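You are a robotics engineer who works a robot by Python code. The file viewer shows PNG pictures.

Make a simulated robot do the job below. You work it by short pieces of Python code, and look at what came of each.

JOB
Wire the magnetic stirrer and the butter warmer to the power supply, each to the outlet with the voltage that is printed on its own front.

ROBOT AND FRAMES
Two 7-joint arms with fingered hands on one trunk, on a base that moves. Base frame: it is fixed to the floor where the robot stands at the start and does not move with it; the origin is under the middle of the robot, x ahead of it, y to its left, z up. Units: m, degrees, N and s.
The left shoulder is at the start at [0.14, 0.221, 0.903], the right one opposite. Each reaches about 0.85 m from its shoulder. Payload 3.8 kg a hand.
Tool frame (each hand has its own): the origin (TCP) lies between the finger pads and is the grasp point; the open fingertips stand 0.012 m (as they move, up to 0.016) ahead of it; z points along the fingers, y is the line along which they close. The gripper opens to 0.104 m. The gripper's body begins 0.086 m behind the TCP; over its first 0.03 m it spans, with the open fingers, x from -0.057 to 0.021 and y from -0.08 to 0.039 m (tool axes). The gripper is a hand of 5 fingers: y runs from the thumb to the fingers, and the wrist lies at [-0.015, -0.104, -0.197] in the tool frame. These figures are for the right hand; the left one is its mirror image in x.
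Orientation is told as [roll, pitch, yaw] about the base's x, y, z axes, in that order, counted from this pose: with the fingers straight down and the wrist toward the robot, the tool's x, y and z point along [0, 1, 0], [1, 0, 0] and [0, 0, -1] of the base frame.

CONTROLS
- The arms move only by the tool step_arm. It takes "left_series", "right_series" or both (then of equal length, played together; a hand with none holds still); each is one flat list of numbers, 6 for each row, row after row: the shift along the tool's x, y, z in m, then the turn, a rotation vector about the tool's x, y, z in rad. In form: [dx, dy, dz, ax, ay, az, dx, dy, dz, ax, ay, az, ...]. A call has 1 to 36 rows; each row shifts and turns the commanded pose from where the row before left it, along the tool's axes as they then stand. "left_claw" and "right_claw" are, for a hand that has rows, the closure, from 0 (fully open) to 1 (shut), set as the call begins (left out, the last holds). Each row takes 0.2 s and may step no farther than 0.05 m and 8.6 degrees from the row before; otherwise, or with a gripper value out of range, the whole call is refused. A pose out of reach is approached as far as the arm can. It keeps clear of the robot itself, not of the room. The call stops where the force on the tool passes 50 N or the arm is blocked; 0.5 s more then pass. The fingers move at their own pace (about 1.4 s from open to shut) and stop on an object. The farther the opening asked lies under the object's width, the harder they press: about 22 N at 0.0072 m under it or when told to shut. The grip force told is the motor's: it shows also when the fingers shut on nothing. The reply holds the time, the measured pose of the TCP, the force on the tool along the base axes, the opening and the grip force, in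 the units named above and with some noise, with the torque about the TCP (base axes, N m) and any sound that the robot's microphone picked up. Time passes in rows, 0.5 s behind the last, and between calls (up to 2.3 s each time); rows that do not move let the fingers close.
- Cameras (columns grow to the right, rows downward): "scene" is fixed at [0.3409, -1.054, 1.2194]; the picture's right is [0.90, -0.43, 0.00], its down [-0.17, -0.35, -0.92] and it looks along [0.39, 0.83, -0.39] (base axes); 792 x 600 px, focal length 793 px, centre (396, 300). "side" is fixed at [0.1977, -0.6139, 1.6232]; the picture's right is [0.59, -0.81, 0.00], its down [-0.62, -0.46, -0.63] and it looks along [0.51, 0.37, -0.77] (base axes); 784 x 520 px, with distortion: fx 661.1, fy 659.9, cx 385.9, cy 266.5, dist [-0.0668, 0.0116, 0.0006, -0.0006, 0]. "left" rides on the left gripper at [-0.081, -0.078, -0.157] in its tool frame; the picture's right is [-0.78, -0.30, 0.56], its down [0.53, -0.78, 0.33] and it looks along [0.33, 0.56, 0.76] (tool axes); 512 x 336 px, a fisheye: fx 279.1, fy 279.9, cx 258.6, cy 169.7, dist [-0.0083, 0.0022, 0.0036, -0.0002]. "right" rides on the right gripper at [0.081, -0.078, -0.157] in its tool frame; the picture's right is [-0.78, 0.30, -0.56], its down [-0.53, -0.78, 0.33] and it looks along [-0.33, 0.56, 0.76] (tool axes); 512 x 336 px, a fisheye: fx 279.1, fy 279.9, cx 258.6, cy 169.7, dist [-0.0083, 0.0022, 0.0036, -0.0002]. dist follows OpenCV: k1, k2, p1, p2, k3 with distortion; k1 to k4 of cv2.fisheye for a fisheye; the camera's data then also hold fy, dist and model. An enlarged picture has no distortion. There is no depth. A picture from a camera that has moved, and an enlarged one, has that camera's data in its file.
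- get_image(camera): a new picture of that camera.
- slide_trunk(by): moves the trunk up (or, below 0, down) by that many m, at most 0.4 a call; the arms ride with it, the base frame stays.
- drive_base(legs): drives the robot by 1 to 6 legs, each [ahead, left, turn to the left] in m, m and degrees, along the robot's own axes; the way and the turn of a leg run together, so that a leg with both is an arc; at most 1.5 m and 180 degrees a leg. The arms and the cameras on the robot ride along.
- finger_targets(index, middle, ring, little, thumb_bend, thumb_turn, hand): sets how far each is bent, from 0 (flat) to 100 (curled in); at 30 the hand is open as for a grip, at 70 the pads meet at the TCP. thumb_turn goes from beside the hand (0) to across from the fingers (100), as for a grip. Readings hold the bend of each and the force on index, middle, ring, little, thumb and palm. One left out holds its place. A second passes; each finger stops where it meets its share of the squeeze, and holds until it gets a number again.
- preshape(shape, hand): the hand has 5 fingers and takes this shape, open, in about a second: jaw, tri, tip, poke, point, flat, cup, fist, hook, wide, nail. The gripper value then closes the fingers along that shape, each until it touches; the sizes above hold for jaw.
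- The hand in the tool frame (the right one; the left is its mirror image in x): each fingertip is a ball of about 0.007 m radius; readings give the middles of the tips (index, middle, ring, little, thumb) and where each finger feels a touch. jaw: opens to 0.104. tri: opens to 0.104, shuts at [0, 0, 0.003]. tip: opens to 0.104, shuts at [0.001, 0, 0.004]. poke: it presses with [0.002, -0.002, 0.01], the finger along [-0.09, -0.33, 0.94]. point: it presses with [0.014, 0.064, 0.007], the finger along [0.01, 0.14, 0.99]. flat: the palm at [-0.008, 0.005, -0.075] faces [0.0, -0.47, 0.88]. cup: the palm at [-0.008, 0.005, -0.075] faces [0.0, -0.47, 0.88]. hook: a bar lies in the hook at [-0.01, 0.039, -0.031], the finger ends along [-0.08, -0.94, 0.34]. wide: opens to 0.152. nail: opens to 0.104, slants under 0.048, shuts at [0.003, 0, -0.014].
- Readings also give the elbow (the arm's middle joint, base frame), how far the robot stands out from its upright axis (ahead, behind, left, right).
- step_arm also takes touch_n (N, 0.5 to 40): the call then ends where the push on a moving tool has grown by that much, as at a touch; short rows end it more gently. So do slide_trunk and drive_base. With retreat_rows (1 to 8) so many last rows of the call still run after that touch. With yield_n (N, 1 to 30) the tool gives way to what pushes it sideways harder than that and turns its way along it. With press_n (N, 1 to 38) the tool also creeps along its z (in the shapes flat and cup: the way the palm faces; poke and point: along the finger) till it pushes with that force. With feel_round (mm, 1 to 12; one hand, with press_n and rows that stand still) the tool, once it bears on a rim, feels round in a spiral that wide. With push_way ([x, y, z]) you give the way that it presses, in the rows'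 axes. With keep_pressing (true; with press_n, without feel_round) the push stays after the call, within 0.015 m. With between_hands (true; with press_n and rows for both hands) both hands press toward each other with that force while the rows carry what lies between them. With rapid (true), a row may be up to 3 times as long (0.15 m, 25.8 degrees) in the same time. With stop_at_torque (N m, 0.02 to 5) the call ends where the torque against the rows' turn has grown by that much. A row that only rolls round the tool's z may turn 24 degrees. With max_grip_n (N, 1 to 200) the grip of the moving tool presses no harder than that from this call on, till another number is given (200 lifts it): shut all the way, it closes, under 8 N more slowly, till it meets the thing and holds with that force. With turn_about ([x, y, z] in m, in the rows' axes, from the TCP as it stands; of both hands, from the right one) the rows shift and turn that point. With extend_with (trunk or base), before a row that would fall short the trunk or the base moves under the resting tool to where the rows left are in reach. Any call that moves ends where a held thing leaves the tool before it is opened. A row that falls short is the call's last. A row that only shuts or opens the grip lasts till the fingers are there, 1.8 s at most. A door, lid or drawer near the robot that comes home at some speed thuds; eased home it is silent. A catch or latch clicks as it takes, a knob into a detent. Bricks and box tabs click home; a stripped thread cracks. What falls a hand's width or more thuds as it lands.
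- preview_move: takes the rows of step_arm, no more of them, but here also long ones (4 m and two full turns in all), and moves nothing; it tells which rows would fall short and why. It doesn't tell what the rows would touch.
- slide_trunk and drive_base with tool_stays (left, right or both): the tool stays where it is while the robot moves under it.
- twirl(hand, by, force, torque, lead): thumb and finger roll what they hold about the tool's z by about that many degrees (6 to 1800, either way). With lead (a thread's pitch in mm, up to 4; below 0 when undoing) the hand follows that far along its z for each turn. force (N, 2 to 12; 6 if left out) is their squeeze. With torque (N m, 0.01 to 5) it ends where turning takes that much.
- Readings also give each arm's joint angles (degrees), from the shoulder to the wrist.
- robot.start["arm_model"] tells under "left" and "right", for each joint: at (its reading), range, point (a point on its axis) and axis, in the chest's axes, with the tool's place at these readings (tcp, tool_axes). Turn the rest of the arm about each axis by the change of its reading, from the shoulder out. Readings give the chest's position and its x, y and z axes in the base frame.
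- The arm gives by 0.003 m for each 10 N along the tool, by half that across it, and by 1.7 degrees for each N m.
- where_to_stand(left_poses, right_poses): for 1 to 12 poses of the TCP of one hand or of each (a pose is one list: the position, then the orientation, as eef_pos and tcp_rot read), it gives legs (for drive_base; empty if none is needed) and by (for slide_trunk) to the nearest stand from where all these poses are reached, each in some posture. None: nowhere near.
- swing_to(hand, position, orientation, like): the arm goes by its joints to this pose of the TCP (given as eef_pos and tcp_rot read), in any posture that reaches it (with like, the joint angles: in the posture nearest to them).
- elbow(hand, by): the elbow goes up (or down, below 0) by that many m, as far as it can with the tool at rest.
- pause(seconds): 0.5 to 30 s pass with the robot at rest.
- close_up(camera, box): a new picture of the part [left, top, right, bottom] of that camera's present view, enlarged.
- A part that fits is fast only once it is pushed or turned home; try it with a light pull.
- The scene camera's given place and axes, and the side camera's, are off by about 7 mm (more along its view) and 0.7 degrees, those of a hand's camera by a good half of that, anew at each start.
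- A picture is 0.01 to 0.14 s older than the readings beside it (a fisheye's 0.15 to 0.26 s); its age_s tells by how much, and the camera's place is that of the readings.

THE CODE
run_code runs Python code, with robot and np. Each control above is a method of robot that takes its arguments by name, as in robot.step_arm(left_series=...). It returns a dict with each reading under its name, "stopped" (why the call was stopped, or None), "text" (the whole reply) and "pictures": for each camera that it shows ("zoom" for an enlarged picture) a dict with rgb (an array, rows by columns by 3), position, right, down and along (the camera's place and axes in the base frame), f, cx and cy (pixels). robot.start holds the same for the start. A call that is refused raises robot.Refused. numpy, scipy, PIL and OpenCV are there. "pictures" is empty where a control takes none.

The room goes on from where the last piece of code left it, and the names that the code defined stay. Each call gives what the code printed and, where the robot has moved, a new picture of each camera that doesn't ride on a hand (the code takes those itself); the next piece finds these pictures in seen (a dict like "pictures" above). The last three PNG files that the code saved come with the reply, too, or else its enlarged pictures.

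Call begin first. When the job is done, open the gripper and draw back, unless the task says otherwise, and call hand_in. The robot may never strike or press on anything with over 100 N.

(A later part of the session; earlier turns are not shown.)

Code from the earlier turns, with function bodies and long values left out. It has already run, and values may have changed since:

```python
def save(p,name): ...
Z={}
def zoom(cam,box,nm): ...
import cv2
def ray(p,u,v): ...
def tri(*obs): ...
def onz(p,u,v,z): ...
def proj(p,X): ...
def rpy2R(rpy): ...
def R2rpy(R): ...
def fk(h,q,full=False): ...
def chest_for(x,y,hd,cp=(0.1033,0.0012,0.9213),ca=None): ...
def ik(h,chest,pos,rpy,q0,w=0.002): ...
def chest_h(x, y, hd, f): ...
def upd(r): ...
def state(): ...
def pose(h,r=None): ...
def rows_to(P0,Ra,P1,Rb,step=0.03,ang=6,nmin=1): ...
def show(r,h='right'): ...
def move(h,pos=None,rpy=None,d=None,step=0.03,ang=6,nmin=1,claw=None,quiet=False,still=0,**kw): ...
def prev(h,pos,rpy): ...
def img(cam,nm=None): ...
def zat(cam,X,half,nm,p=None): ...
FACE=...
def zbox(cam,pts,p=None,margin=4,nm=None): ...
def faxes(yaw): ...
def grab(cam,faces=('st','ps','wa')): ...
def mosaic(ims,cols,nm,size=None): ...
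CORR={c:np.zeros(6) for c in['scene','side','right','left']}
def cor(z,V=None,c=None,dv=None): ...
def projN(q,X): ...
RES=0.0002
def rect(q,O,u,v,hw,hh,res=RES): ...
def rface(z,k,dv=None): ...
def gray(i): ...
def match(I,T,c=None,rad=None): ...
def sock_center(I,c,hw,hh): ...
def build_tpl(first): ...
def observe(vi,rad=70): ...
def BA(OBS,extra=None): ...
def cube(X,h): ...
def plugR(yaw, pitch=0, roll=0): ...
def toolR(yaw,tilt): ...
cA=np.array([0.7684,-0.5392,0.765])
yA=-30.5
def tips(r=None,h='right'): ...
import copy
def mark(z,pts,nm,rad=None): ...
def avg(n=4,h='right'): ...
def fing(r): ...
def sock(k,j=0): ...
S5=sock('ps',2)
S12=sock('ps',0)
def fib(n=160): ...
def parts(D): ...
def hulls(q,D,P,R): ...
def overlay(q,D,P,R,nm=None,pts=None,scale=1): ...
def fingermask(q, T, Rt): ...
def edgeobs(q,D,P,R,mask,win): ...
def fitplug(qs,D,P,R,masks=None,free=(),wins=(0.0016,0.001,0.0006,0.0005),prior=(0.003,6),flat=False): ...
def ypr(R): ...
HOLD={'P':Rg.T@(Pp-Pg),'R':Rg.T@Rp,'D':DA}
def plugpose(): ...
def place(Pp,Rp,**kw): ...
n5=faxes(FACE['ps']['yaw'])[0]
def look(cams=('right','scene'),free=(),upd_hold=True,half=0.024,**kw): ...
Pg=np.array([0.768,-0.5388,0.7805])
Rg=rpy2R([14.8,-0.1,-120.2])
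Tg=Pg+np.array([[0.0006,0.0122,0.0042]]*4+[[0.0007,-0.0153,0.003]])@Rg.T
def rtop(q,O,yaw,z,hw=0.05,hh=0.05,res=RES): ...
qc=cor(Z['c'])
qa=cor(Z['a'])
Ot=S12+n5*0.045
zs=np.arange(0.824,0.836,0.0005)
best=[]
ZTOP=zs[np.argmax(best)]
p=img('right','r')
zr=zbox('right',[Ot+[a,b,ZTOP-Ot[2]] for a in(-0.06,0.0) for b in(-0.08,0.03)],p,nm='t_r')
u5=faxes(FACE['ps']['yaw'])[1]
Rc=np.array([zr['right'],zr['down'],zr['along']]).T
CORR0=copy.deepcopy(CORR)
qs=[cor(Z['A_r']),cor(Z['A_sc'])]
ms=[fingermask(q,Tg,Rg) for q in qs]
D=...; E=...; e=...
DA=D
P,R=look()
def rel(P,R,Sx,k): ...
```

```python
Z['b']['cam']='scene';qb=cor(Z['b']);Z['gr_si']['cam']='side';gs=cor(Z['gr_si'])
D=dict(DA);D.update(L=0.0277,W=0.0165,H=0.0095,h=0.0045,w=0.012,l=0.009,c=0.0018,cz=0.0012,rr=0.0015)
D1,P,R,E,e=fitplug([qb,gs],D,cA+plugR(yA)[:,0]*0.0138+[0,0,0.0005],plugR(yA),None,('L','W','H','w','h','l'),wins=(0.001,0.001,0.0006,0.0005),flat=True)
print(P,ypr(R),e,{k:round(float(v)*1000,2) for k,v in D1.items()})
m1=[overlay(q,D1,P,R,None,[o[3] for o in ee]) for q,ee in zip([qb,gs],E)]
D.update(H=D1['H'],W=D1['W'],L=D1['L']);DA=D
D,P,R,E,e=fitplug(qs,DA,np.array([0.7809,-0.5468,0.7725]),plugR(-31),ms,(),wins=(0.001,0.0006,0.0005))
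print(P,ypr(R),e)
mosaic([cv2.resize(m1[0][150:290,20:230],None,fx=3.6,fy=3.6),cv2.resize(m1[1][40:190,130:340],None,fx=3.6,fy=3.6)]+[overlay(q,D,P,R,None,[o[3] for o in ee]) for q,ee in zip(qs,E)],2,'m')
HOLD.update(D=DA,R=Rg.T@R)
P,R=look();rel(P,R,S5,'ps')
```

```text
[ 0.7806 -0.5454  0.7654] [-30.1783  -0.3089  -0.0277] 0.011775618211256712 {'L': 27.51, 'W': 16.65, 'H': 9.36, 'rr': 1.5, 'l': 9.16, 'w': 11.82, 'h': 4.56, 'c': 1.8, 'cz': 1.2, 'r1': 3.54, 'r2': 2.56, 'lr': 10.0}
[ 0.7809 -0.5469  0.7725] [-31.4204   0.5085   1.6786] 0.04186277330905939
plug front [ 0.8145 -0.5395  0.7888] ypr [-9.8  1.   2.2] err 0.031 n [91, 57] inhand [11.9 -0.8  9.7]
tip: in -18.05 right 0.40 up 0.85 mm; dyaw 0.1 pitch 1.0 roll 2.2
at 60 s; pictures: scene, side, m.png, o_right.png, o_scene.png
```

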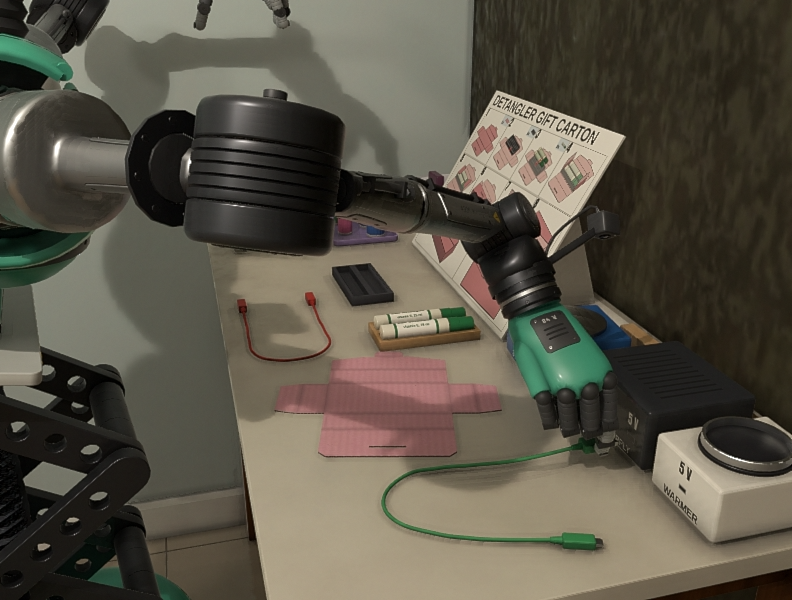

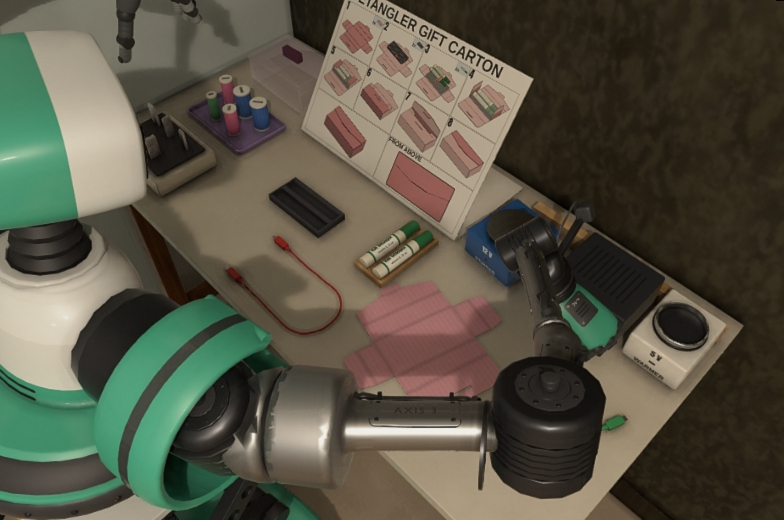

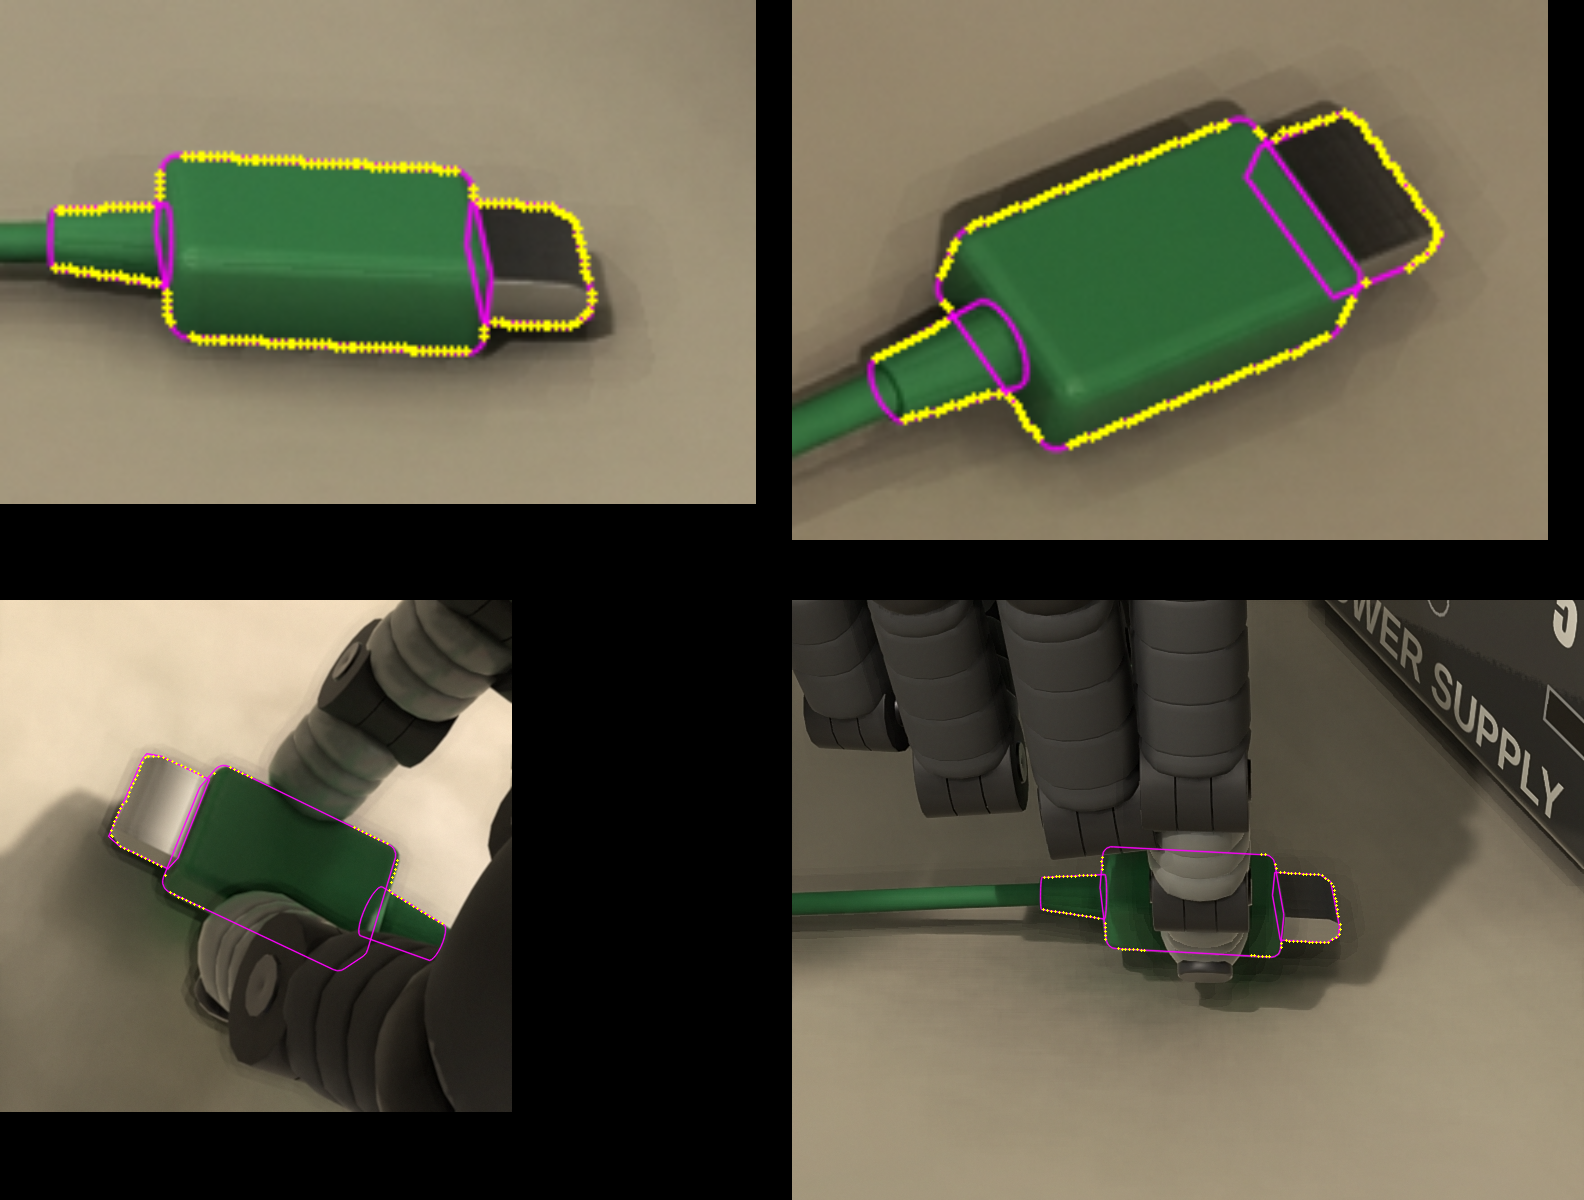

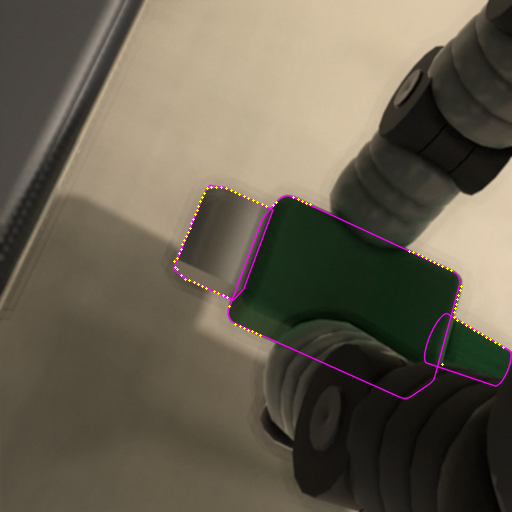

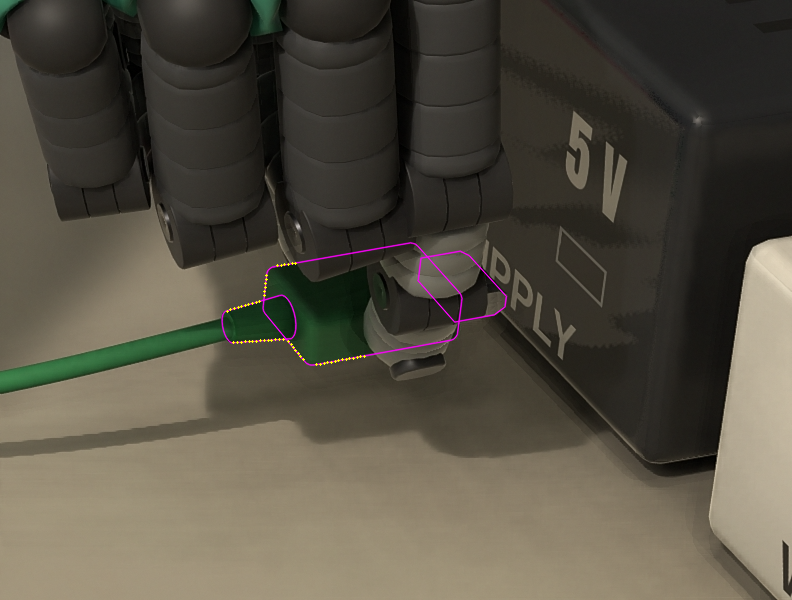

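```python
def aim(Sx,k,gap,right=0,up=0,rollfree=False,**kw):
    n,u,v=faxes(FACE[k]['yaw']);R=plugR(FACE[k]['yaw'],0,ypr(plugpose()[1])[2] if rollfree else 0)
    return place(Sx-n*(gap+HOLD['D']['l'])+u*right+np.array([0,0,up]),R,**kw)
aim(S5,'ps',0.005,step=0.003,ang=1,still=3)
P,R=look();rel(P,R,S5,'ps')
aim(S5,'ps',0.002,step=0.001,ang=0.5,still=3)
P,R=look();rel(P,R,S5,'ps')
```

```text
t 61.8 stop None pos [0.8138, -0.5398, 0.7951] rot [14.1, -2.4, -100.1] F [0.4, -0.4, 0.6] T [0.0, 0.01, -0.01] w 0.0123 g 10.0 q [115.7, 59.3, -121.1, 94.5, 58.3, -90.1, 144.0]
plug front [ 0.8272 -0.5417  0.7888] ypr [-10.2   0.5   0.3] err 0.025 n [52, 59] inhand [11.6 -0.7  9.3]
tip: in -5.17 right 0.40 up 0.76 mm; dyaw -0.3 pitch 0.5 roll 0.3
t 63.8 stop None pos [0.8164, -0.5394, 0.7927] rot [13.5, -2.7, -100.1] F [0.1, -0.4, 0.6] T [0.04, -0.02, -0.01] w 0.0123 g 10.0 q [115.2, 58.3, -120.9, 93.1, 58.7, -90.2, 143.2]
plug front [ 0.8299 -0.5418  0.7877] ypr [-10.2  -0.5  -0.7] err 0.057 n [63, 66] inhand [12.2 -0.2  8.1]
tip: in -2.51 right 0.04 up -0.50 mm; dyaw -0.2 pitch -0.5 roll -0.7
at 64 s; pictures: scene, side, o_right.png, o_scene.png
```

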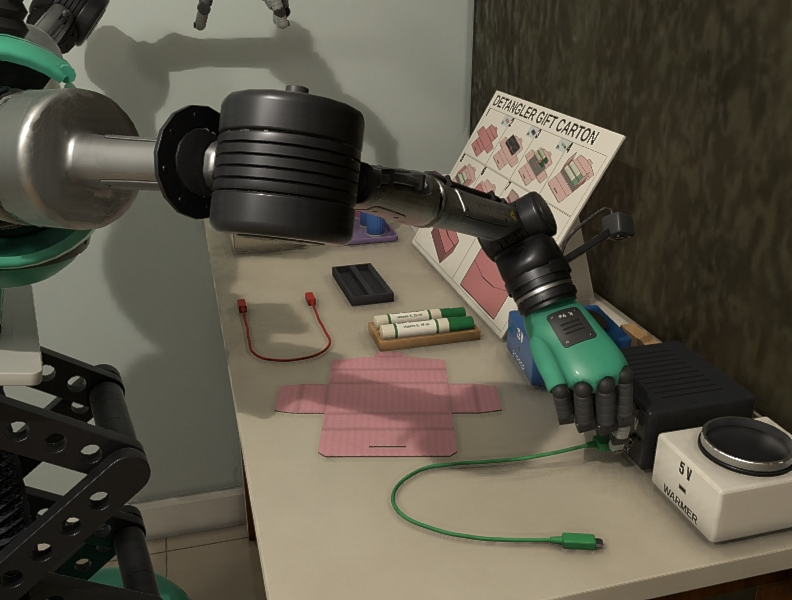

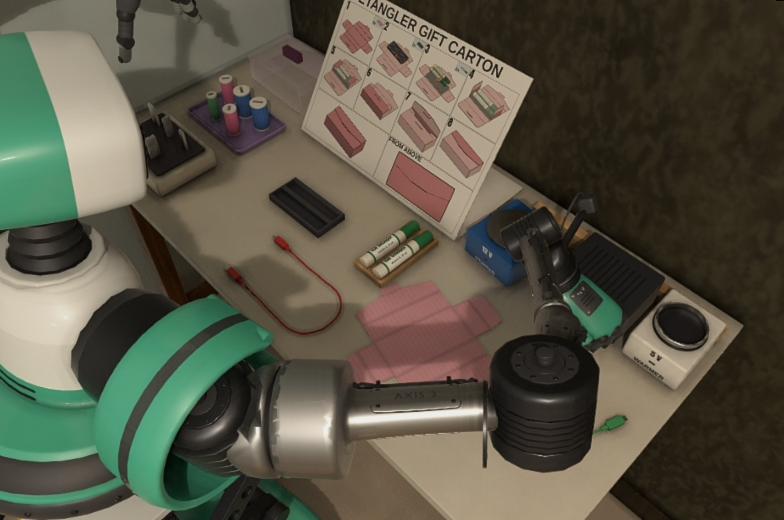

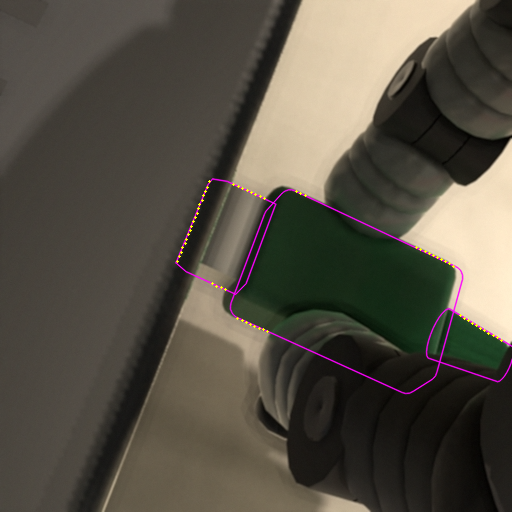

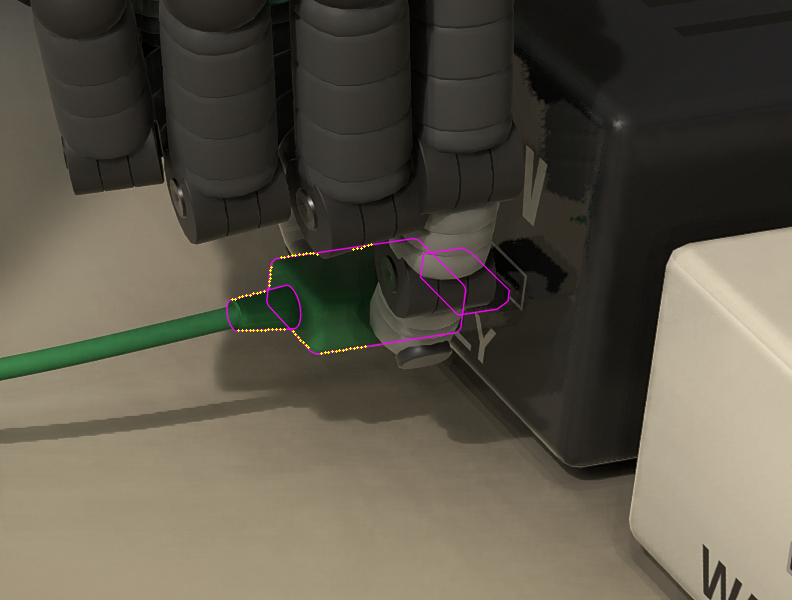

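```python
move('right',d=[0,0,0.0004],still=1,quiet=True)
def adv(k,dist,touch,step=0.0005):
    n,u,v=faxes(FACE[k]['yaw']);P0=pose('right')[0]
    r=move('right',d=n*dist,step=step,touch_n=touch);d=pose('right')[0]-P0
    r=upd(robot.pause(seconds=0.8));F=np.array(r['right_mean force'])
    print('moved in %.1f right %.1f up %.1f | F in %.1f right %.1f up %.1f'%(d@n*1e3,d@u*1e3,d[2]*1e3,F@n,F@u,F[2]));fing(r);return r
r=adv('ps',0.008,4)
P,R=look();rel(P,R,S5,'ps')
```

```text
t 67.7 stop stopped in row 12 (right hand): the force on the tool changed by as much as was asked; the commanded pose now lies on the row's line, as far along as the tool got pos [0.8194, -0.5396, 0.7946] rot [13.5, -2.7, -99.4] F [-1.3, -0.6, -0.8] T [0.0, 0.0, -0.04] w 0.0107 g 21.0 q [114.9, 57.9, -120.6, 92.3, 58.6, -89.8, 142.6]
moved in 3.0 right -0.3 up 1.8 | F in -1.1 right 0.9 up 0.3
w 0.0117 g 12.1 ff [9.8, 0.1, 0.0, 0.0, 9.0, 0.0] tips [0.0011, 0.0123, 0.0039] [0.0019, -0.0151, 0.0029] touch [[0.002, 0.0068, 0.0035], None, None, None, [0.001, -0.0098, 0.0029]] bend [66.0, 100.0, 100.0, 100.0, 65.0, 100.0]
plug front [ 0.8337 -0.542   0.7881] ypr [-9.8  2.3 -1.7] err 0.038 n [47, 65] inhand [12.9 -0.3  9.8]
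tip: in 1.30 right -0.55 up 0.35 mm; dyaw 0.1 pitch 2.3 roll -1.7
at 69 s; pictures: scene, side, o_right.png, o_scene.png
```

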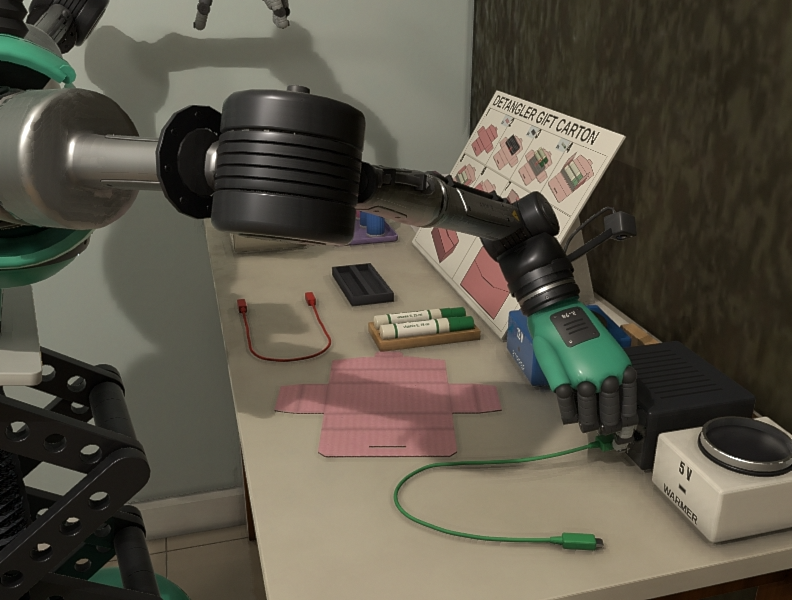

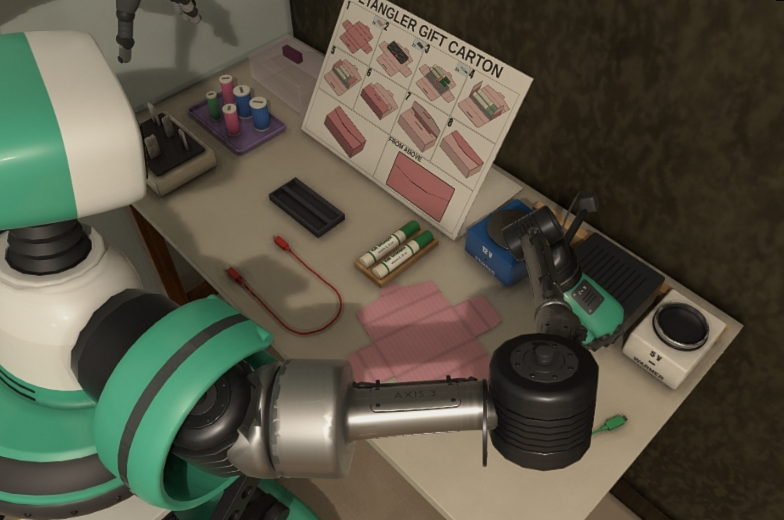

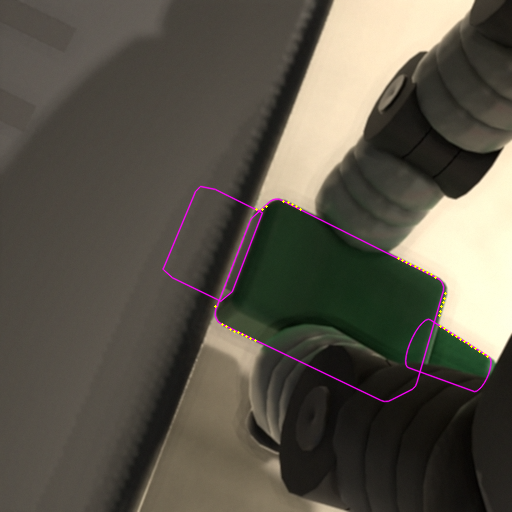

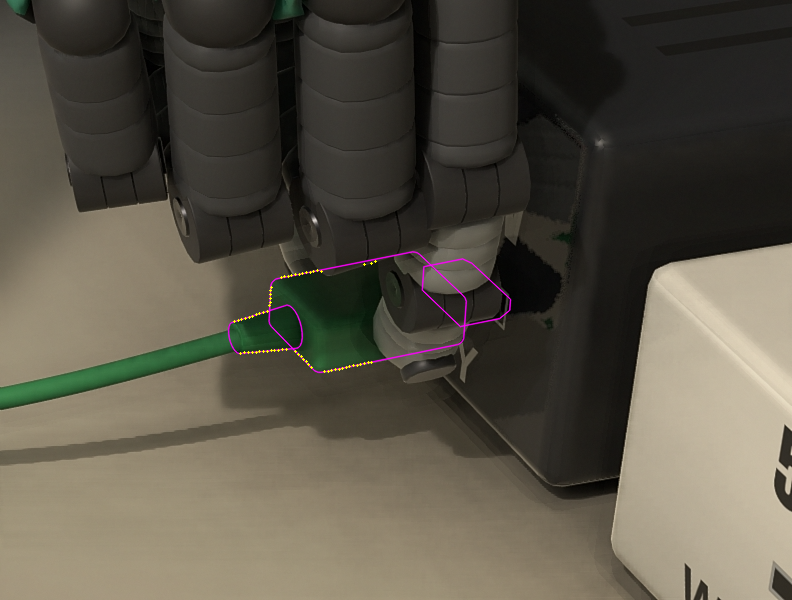

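```python
move('right',d=u5*0.0004,still=1,quiet=True)
r=adv('ps',0.010,8)
P,R=look();rel(P,R,S5,'ps')
```

```text
t 73.6 stop stopped in row 18 (right hand): the force on the tool changed by as much as was asked; the commanded pose now lies on the row's line, as far along as the tool got pos [0.8227, -0.5413, 0.7952] rot [13.0, -2.9, -99.5] F [-3.4, 1.0, 0.8] T [0.0, 0.02, -0.02] w 0.0114 g 22.0 q [114.5, 57.3, -120.1, 91.0, 59.0, -89.9, 141.6]
moved in 3.5 right 0.7 up -0.4 | F in -4.1 right -0.3 up 0.5
w 0.0114 g 21.3 ff [20.6, 0.0, 0.0, 0.0, 20.8, 0.0] tips [0.0011, 0.0105, 0.0044] [0.0007, -0.0141, 0.0029] touch [[0.0005, 0.0072, 0.0033], None, None, None, [0.0012, -0.0092, 0.0033]] bend [67.0, 100.0, 100.0, 100.0, 65.0, 100.0]
plug front [ 0.8367 -0.5423  0.7881] ypr [-9.1 -1.2 -1.3] err 0.031 n [31, 64] inhand [12.1 -1.7 10. ]
tip: in 4.31 right -0.89 up -0.19 mm; dyaw 0.9 pitch -1.2 roll -1.3
at 75 s; pictures: scene, side, o_right.png, o_scene.png
```

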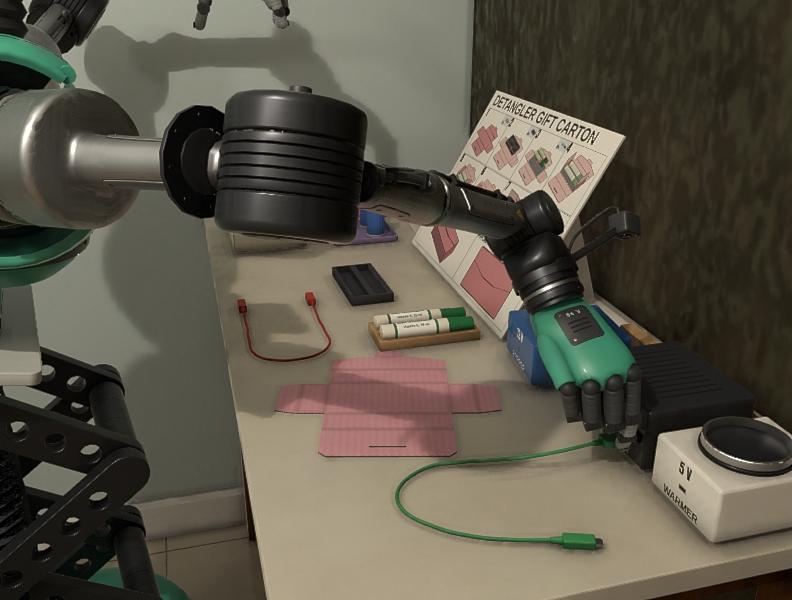

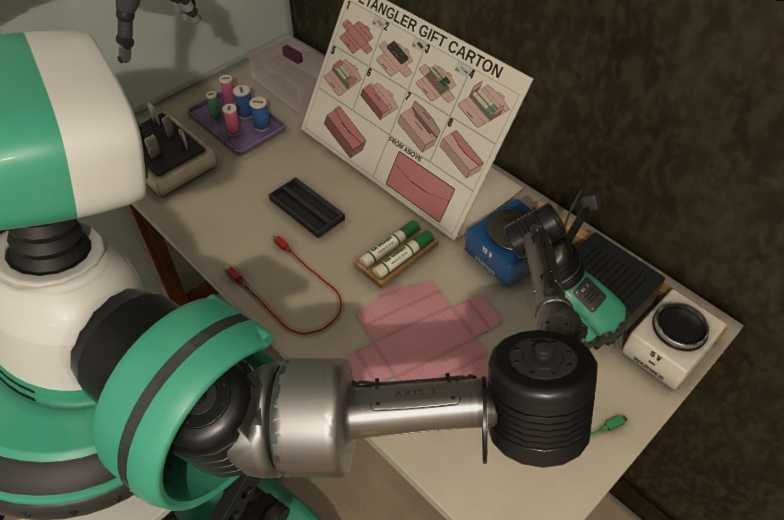

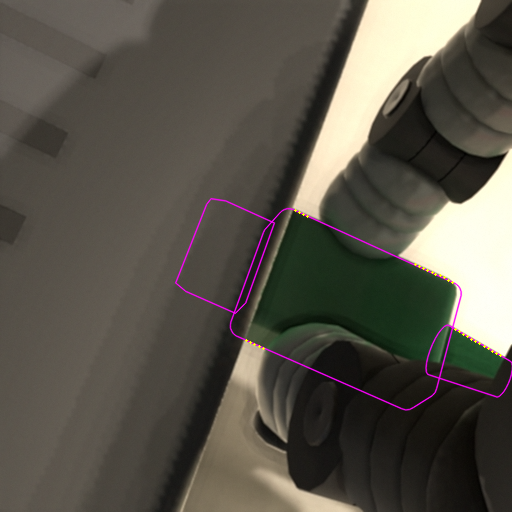

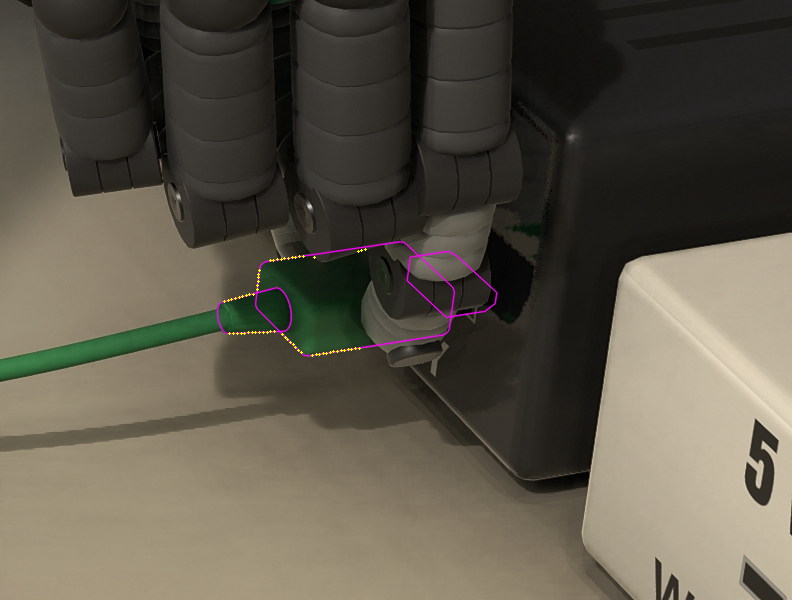

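```python
r=adv('ps',0.012,10)
P,R=look();rel(P,R,S5,'ps')
```

```text
t 79.3 stop stopped in row 19 (right hand): the force on the tool changed by as much as was asked; the commanded pose now lies on the row's line, as far along as the tool got pos [0.828, -0.5417, 0.795] rot [13.0, -2.8, -99.6] F [-6.9, 2.0, 0.2] T [-0.04, 0.0, 0.04] w 0.0114 g 21.9 q [113.9, 56.4, -119.6, 89.4, 59.1, -89.5, 141.0]
moved in 5.3 right -0.5 up -0.2 | F in -7.4 right -0.3 up 0.5
w 0.0114 g 22.0 ff [20.7, 0.0, 0.0, 0.1, 21.3, 0.1] tips [0.0011, 0.0105, 0.0044] [0.0007, -0.0141, 0.0029] touch [[0.0008, 0.0079, 0.0035], None, None, None, [0.0008, -0.0084, 0.0029]] bend [66.0, 100.0, 100.0, 100.0, 64.0, 100.0]
plug front [ 0.8412 -0.5436  0.7886] ypr [-9.9 -0.8 -0.2] err 0.009 n [22, 64] inhand [11.6 -0.7  9.1]
tip: in 8.98 right -0.24 up 0.38 mm; dyaw 0.0 pitch -0.8 roll -0.2
at 81 s; pictures: scene, side, o_right.png, o_scene.png
```

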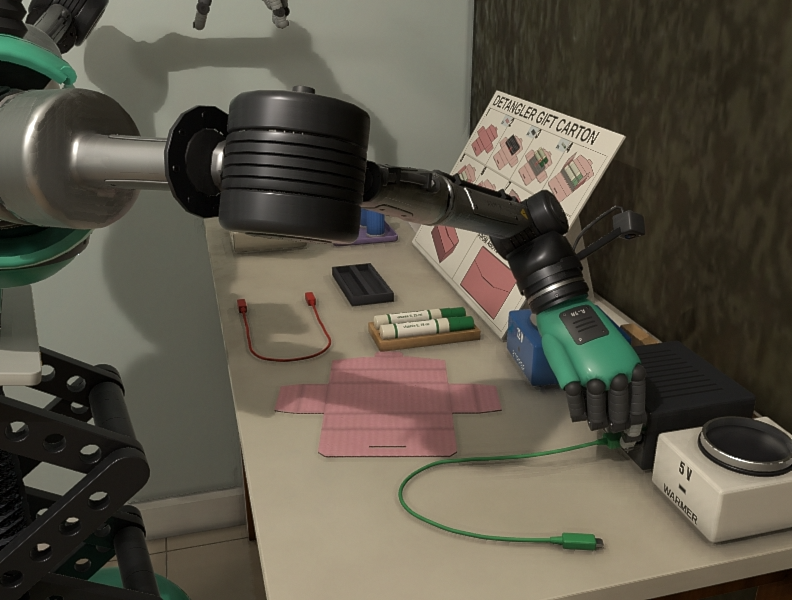

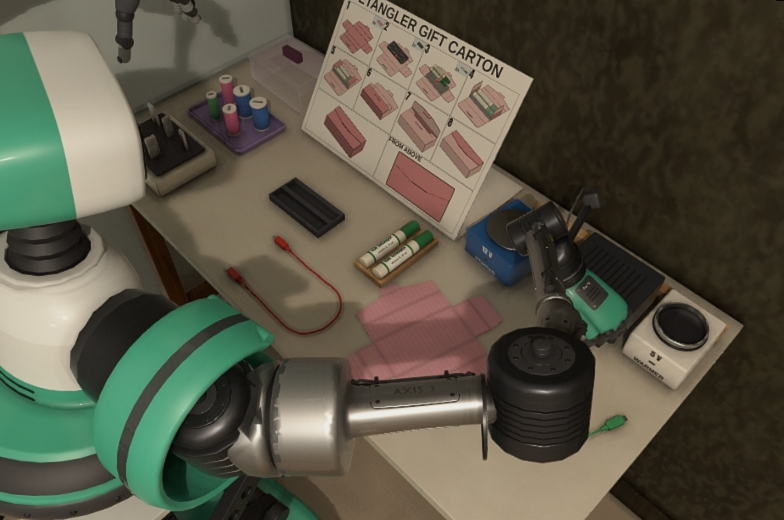

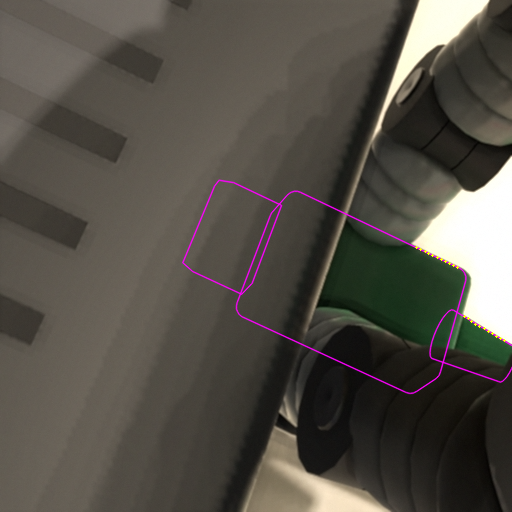

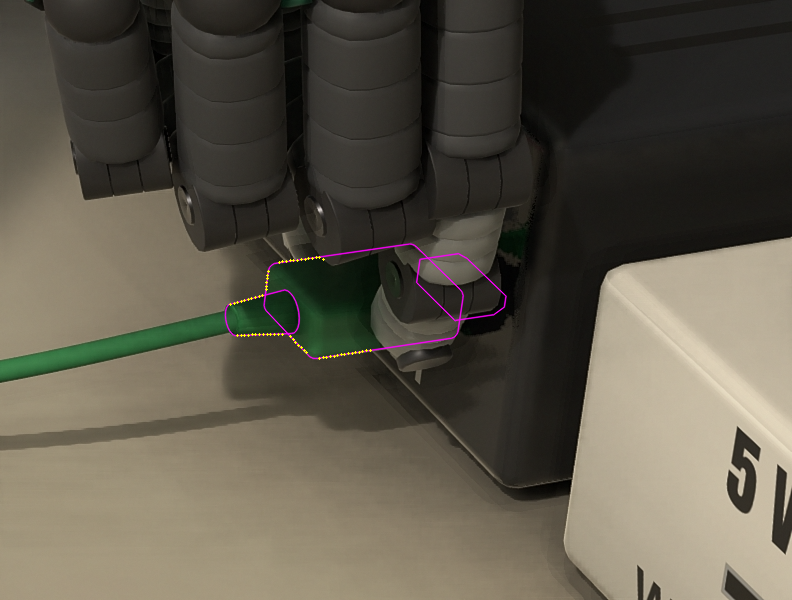

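```python
r=adv('ps',0.006,9)
P,R=look();rel(P,R,S5,'ps')
def force(k):
    n,u,v=faxes(FACE[k]['yaw']);r=upd(robot.pause(seconds=0.8));F=np.array(r['right_mean force']);return np.array([F@n,F@u,F[2]])
def pulltest(k,lim=1.5,maxd=0.006):
    n,u,v=faxes(FACE[k]['yaw']);tot=0
    while tot<maxd:
        F=force(k);print('  back %.1f mm, F'%(tot*1e3),F.round(1),pose('right')[0])
        if F[0]>lim:break
        s=0.001 if F[0]<-3 else 0.0004
        move('right',d=-n*s,quiet=True);tot+=s
pulltest('ps')
P,R=look();rel(P,R,S5,'ps')
```

```text
t 83.7 stop stopped in row 12 (right hand): the force on the tool changed by as much as was asked; the commanded pose now lies on the row's line, as far along as the tool got pos [0.8283, -0.5413, 0.7946] rot [13.0, -3.0, -99.7] F [-8.1, 2.0, 0.4] T [-0.01, 0.03, 0.03] w 0.0113 g 21.5 q [113.6, 56.2, -119.3, 88.9, 59.1, -89.7, 140.8]
moved in 0.2 right -0.4 up -0.3 | F in -7.1 right -0.8 up -0.4
w 0.0113 g 22.2 ff [20.3, 0.1, 0.1, 0.0, 20.9, 0.1] tips [0.0011, 0.0105, 0.0044] [0.0007, -0.0141, 0.0029] touch [[0.0011, 0.0083, 0.0039], None, None, None, [0.0016, -0.0096, 0.0032]] bend [66.0, 100.0, 100.0, 100.0, 65.0, 100.0]
plug front [ 0.8408 -0.5444  0.7893] ypr [-10.2  -0.2  -0.7] err 0.011 n [21, 63] inhand [11.4  0.8  8.4]
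tip: in 8.68 right 0.72 up 1.14 mm; dyaw -0.2 pitch -0.2 roll -0.7
  back 0.0 mm, F [-6.7 -0.3 -1.1] [ 0.8281 -0.5413  0.7948]
  back 1.0 mm, F [-5.   0.2  0. ] [ 0.8278 -0.5412  0.7946]
  back 2.0 mm, F [-5.1 -0.2 -0.4] [ 0.8278 -0.5412  0.7946]
  back 3.0 mm, F [-3.   0.5  0. ] [ 0.8278 -0.5421  0.7948]
  back 3.4 mm, F [-1.7 -1.5 -1.5] [ 0.8276 -0.5426  0.795 ]
  back 3.8 mm, F [ 2.   0.4 -0.8] [ 0.827  -0.5422  0.794 ]
plug front [ 0.8406 -0.5444  0.7893] ypr [-10.8   0.6  -0.1] err 0.016 n [27, 61] inhand [12.2 -0.3  7.8]
tip: in 8.49 right 0.84 up 1.25 mm; dyaw -0.9 pitch 0.6 roll -0.1
at 93 s; pictures: scene, side, o_right.png, o_scene.png
```

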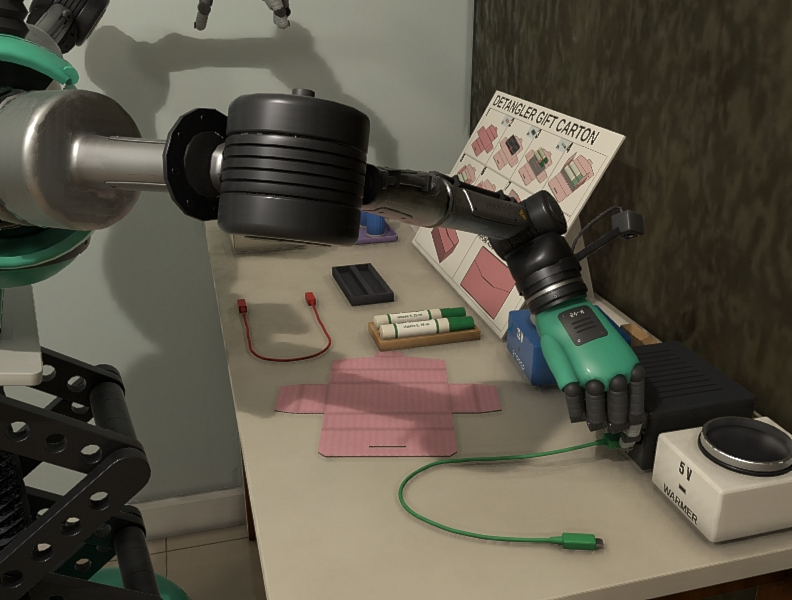

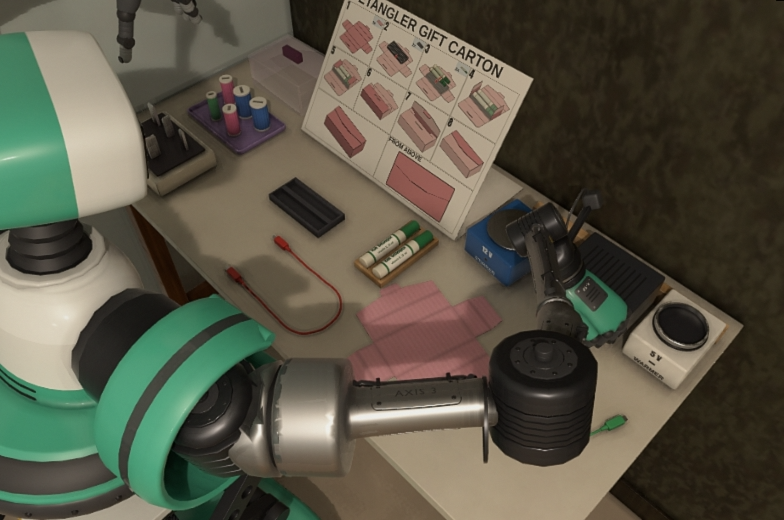

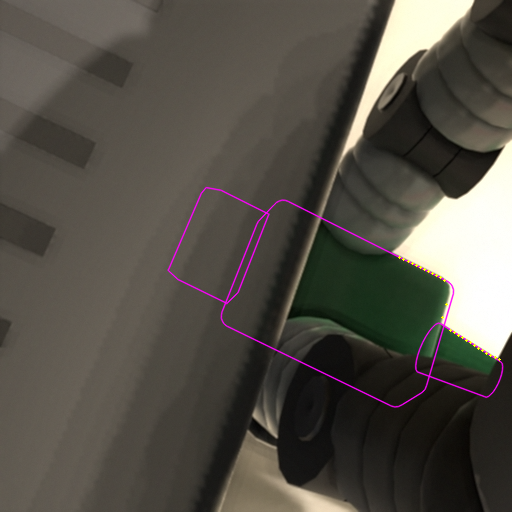

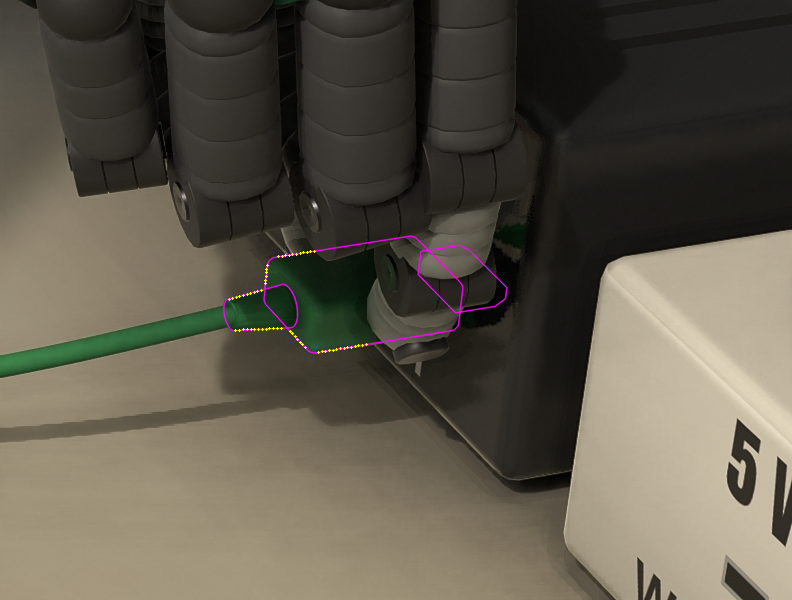

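```python
r=adv('ps',0.008,12)
def ease(k):
    n,u,v=faxes(FACE[k]['yaw'])
    for i in range(8):
        F=force(k)
        if F[0]>-3.2:break
        move('right',d=-n*0.0008,quiet=True)
    print('eased',F.round(1))
ease('ps')
r=upd(robot.step_arm(right_series=[0.]*6*6,right_claw=0.72));show(r);fing(r)
move('right',d=-n5*0.008+[0,0,0.02],step=0.005)
move('right',d=-n5*0.03+[0,0,0.05],step=0.01)
move('right',[0.72,-0.50,0.90],toolR(-10,10),still=2)
XC=np.array([0.7185,-0.6255,0.765])
q1=cor(zbox('scene',cube(S5-n5*0.012,0.022),nm='A_in'));q2=cor(zbox('right',cube(S5-n5*0.012,0.022),nm='A_in_r'))
D,P,R,E,e=fitplug([q1,q2],DA,S5,plugR(-10));rel(P,R,S5,'ps')
```

```text
t 96.3 stop None pos [0.8294, -0.5422, 0.7951] rot [13.2, -2.7, -99.7] F [-10.1, 1.8, 0.4] T [-0.01, 0.05, -0.03] w 0.0112 g 22.0 q [113.3, 56.3, -118.8, 88.7, 59.0, -89.5, 140.8]
moved in 2.3 right -0.4 up 1.1 | F in -11.1 right -0.8 up 0.4
w 0.0111 g 22.2 ff [20.7, 0.0, 0.1, 0.1, 21.5, 0.0] tips [0.0016, 0.0114, 0.004] [-0.0014, -0.0138, 0.0028] touch [[0.0009, 0.0072, 0.0039], None, None, None, [-0.0016, -0.0095, 0.0021]] bend [66.0, 100.0, 100.0, 100.0, 64.0, 100.0]
eased [-2.   1.8 -1. ]
t 108.1 stop None pos [0.8283, -0.5413, 0.7942] rot [13.4, -2.7, -99.6] F [0.3, -0.4, 0.4] T [0.0, 0.0, 0.03] w 0.0318 g 0.0 q [113.4, 56.8, -118.6, 89.7, 58.5, -89.7, 141.3]
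w 0.0318 g 0.0 ff [0.1, 0.1, 0.1, 0.1, 0.0, 0.0] tips [-0.0003, 0.022, 0.0041] [0.0006, -0.0225, 0.0024] touch None bend [58.0, 93.0, 95.0, 96.0, 59.0, 100.0]
t 109.5 stop None pos [0.8202, -0.5404, 0.8158] rot [13.6, -2.5, -99.6] F [0.7, -0.8, 0.0] T [-0.02, 0.03, -0.01] w 0.0317 g 0.1 q [115.6, 59.1, -117.5, 93.0, 58.5, -92.6, 140.4]
t 111.3 stop None pos [0.7909, -0.5349, 0.8657] rot [13.6, -2.5, -99.6] F [0.9, 0.2, 0.1] T [0.01, -0.01, 0.05] w 0.0317 g 0.1 q [124.0, 65.0, -117.8, 102.6, 60.0, -99.8, 139.1]
t 112.5 stop None pos [0.7195, -0.5003, 0.9002] rot [10.0, -0.4, -100.2] F [-0.9, -0.2, 0.0] T [0.01, 0.01, -0.05] w 0.0317 g 0.0 q [127.9, 72.8, -112.9, 118.0, 66.1, -111.7, 141.9]
tip: in 9.25 right -0.74 up 0.09 mm; dyaw 0.3 pitch -0.7 roll -0.1
at 112 s; pictures: scene, side, A_in.png, A_in_r.png
```

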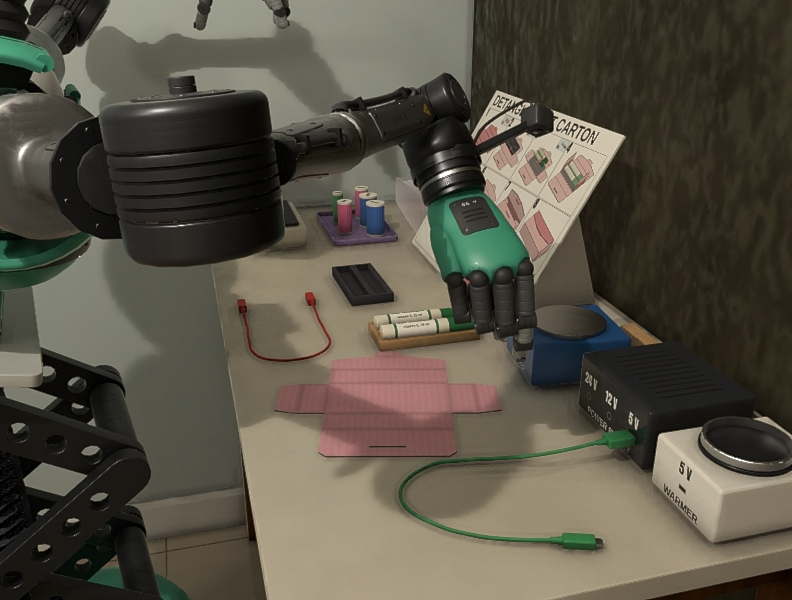

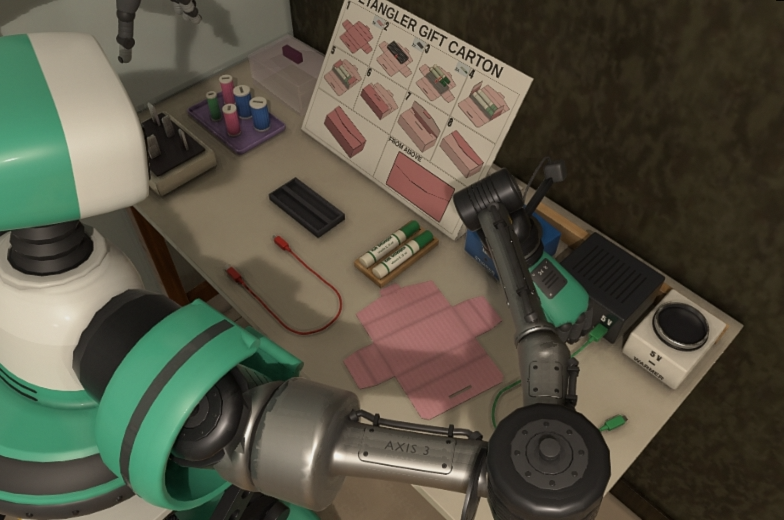

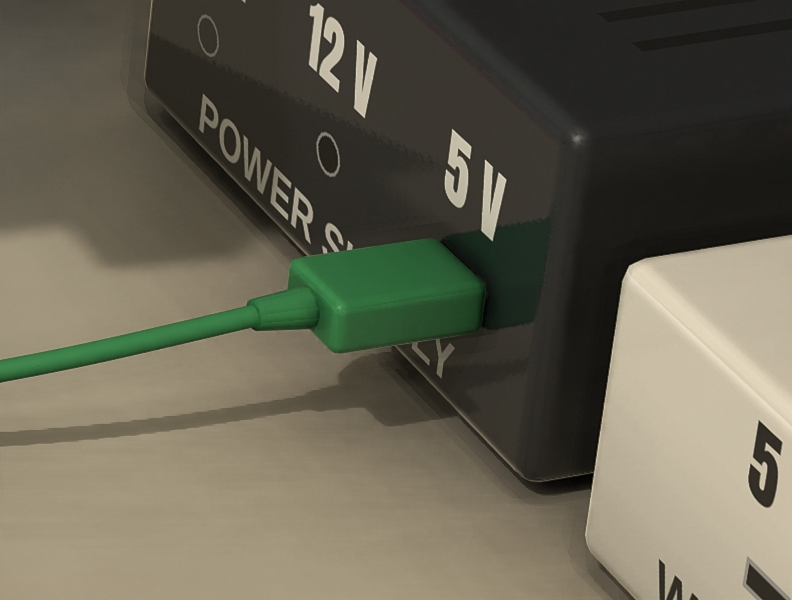

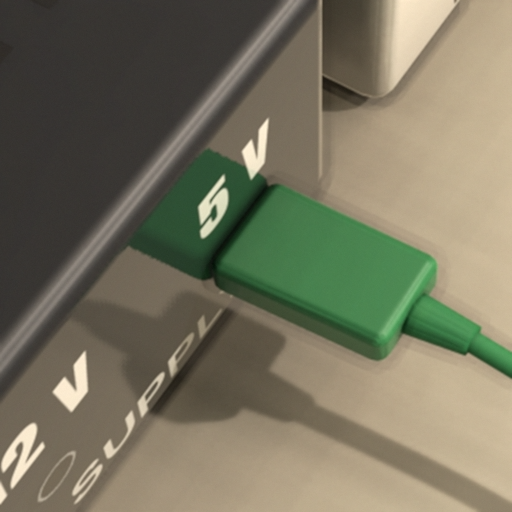

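```python
qs=[cor(zbox(c,cube(XC,0.024))) for c in('scene','side','right')]
DC=dict(DA);DC.update(L=0.026,W=0.013,H=0.0094,l=0.0065,w=0.0084,h=0.0026,c=0.0012,cz=0.0007)
P0=tri((qb,198,428),(gs,489,400))[0];print(P0)
P0[2]=0.7654
D,P,R,E,e=fitplug(qs[:2],DC,P0,plugR(-30.5),None,('L','W','H','w','h','l'),wins=(0.002,0.0016,0.001,0.001,0.0006,0.0005),flat=True)
print(P,ypr(R),e,{k:round(float(v)*1000,2) for k,v in D.items()})
mosaic([overlay(q,D,P,R,None,[o[3] for o in ee]) for q,ee in zip(qs,E+[[]])],2,'m')
mosaic([q['rgb'] for q in qs],2,'m2')
```

```text
[ 0.7306 -0.6321  0.7658]
[ 0.7299 -0.632   0.7649] [-29.8828   0.0349  -0.0148] 0.015055237454427271 {'L': 27.67, 'W': 12.66, 'H': 8.28, 'rr': 1.5, 'l': 6.48, 'w': 6.92, 'h': 3.3, 'c': 1.2, 'cz': 0.7, 'r1': 3.54, 'r2': 2.56, 'lr': 10.0}
at 112 s; pictures: m.png, m2.png
```

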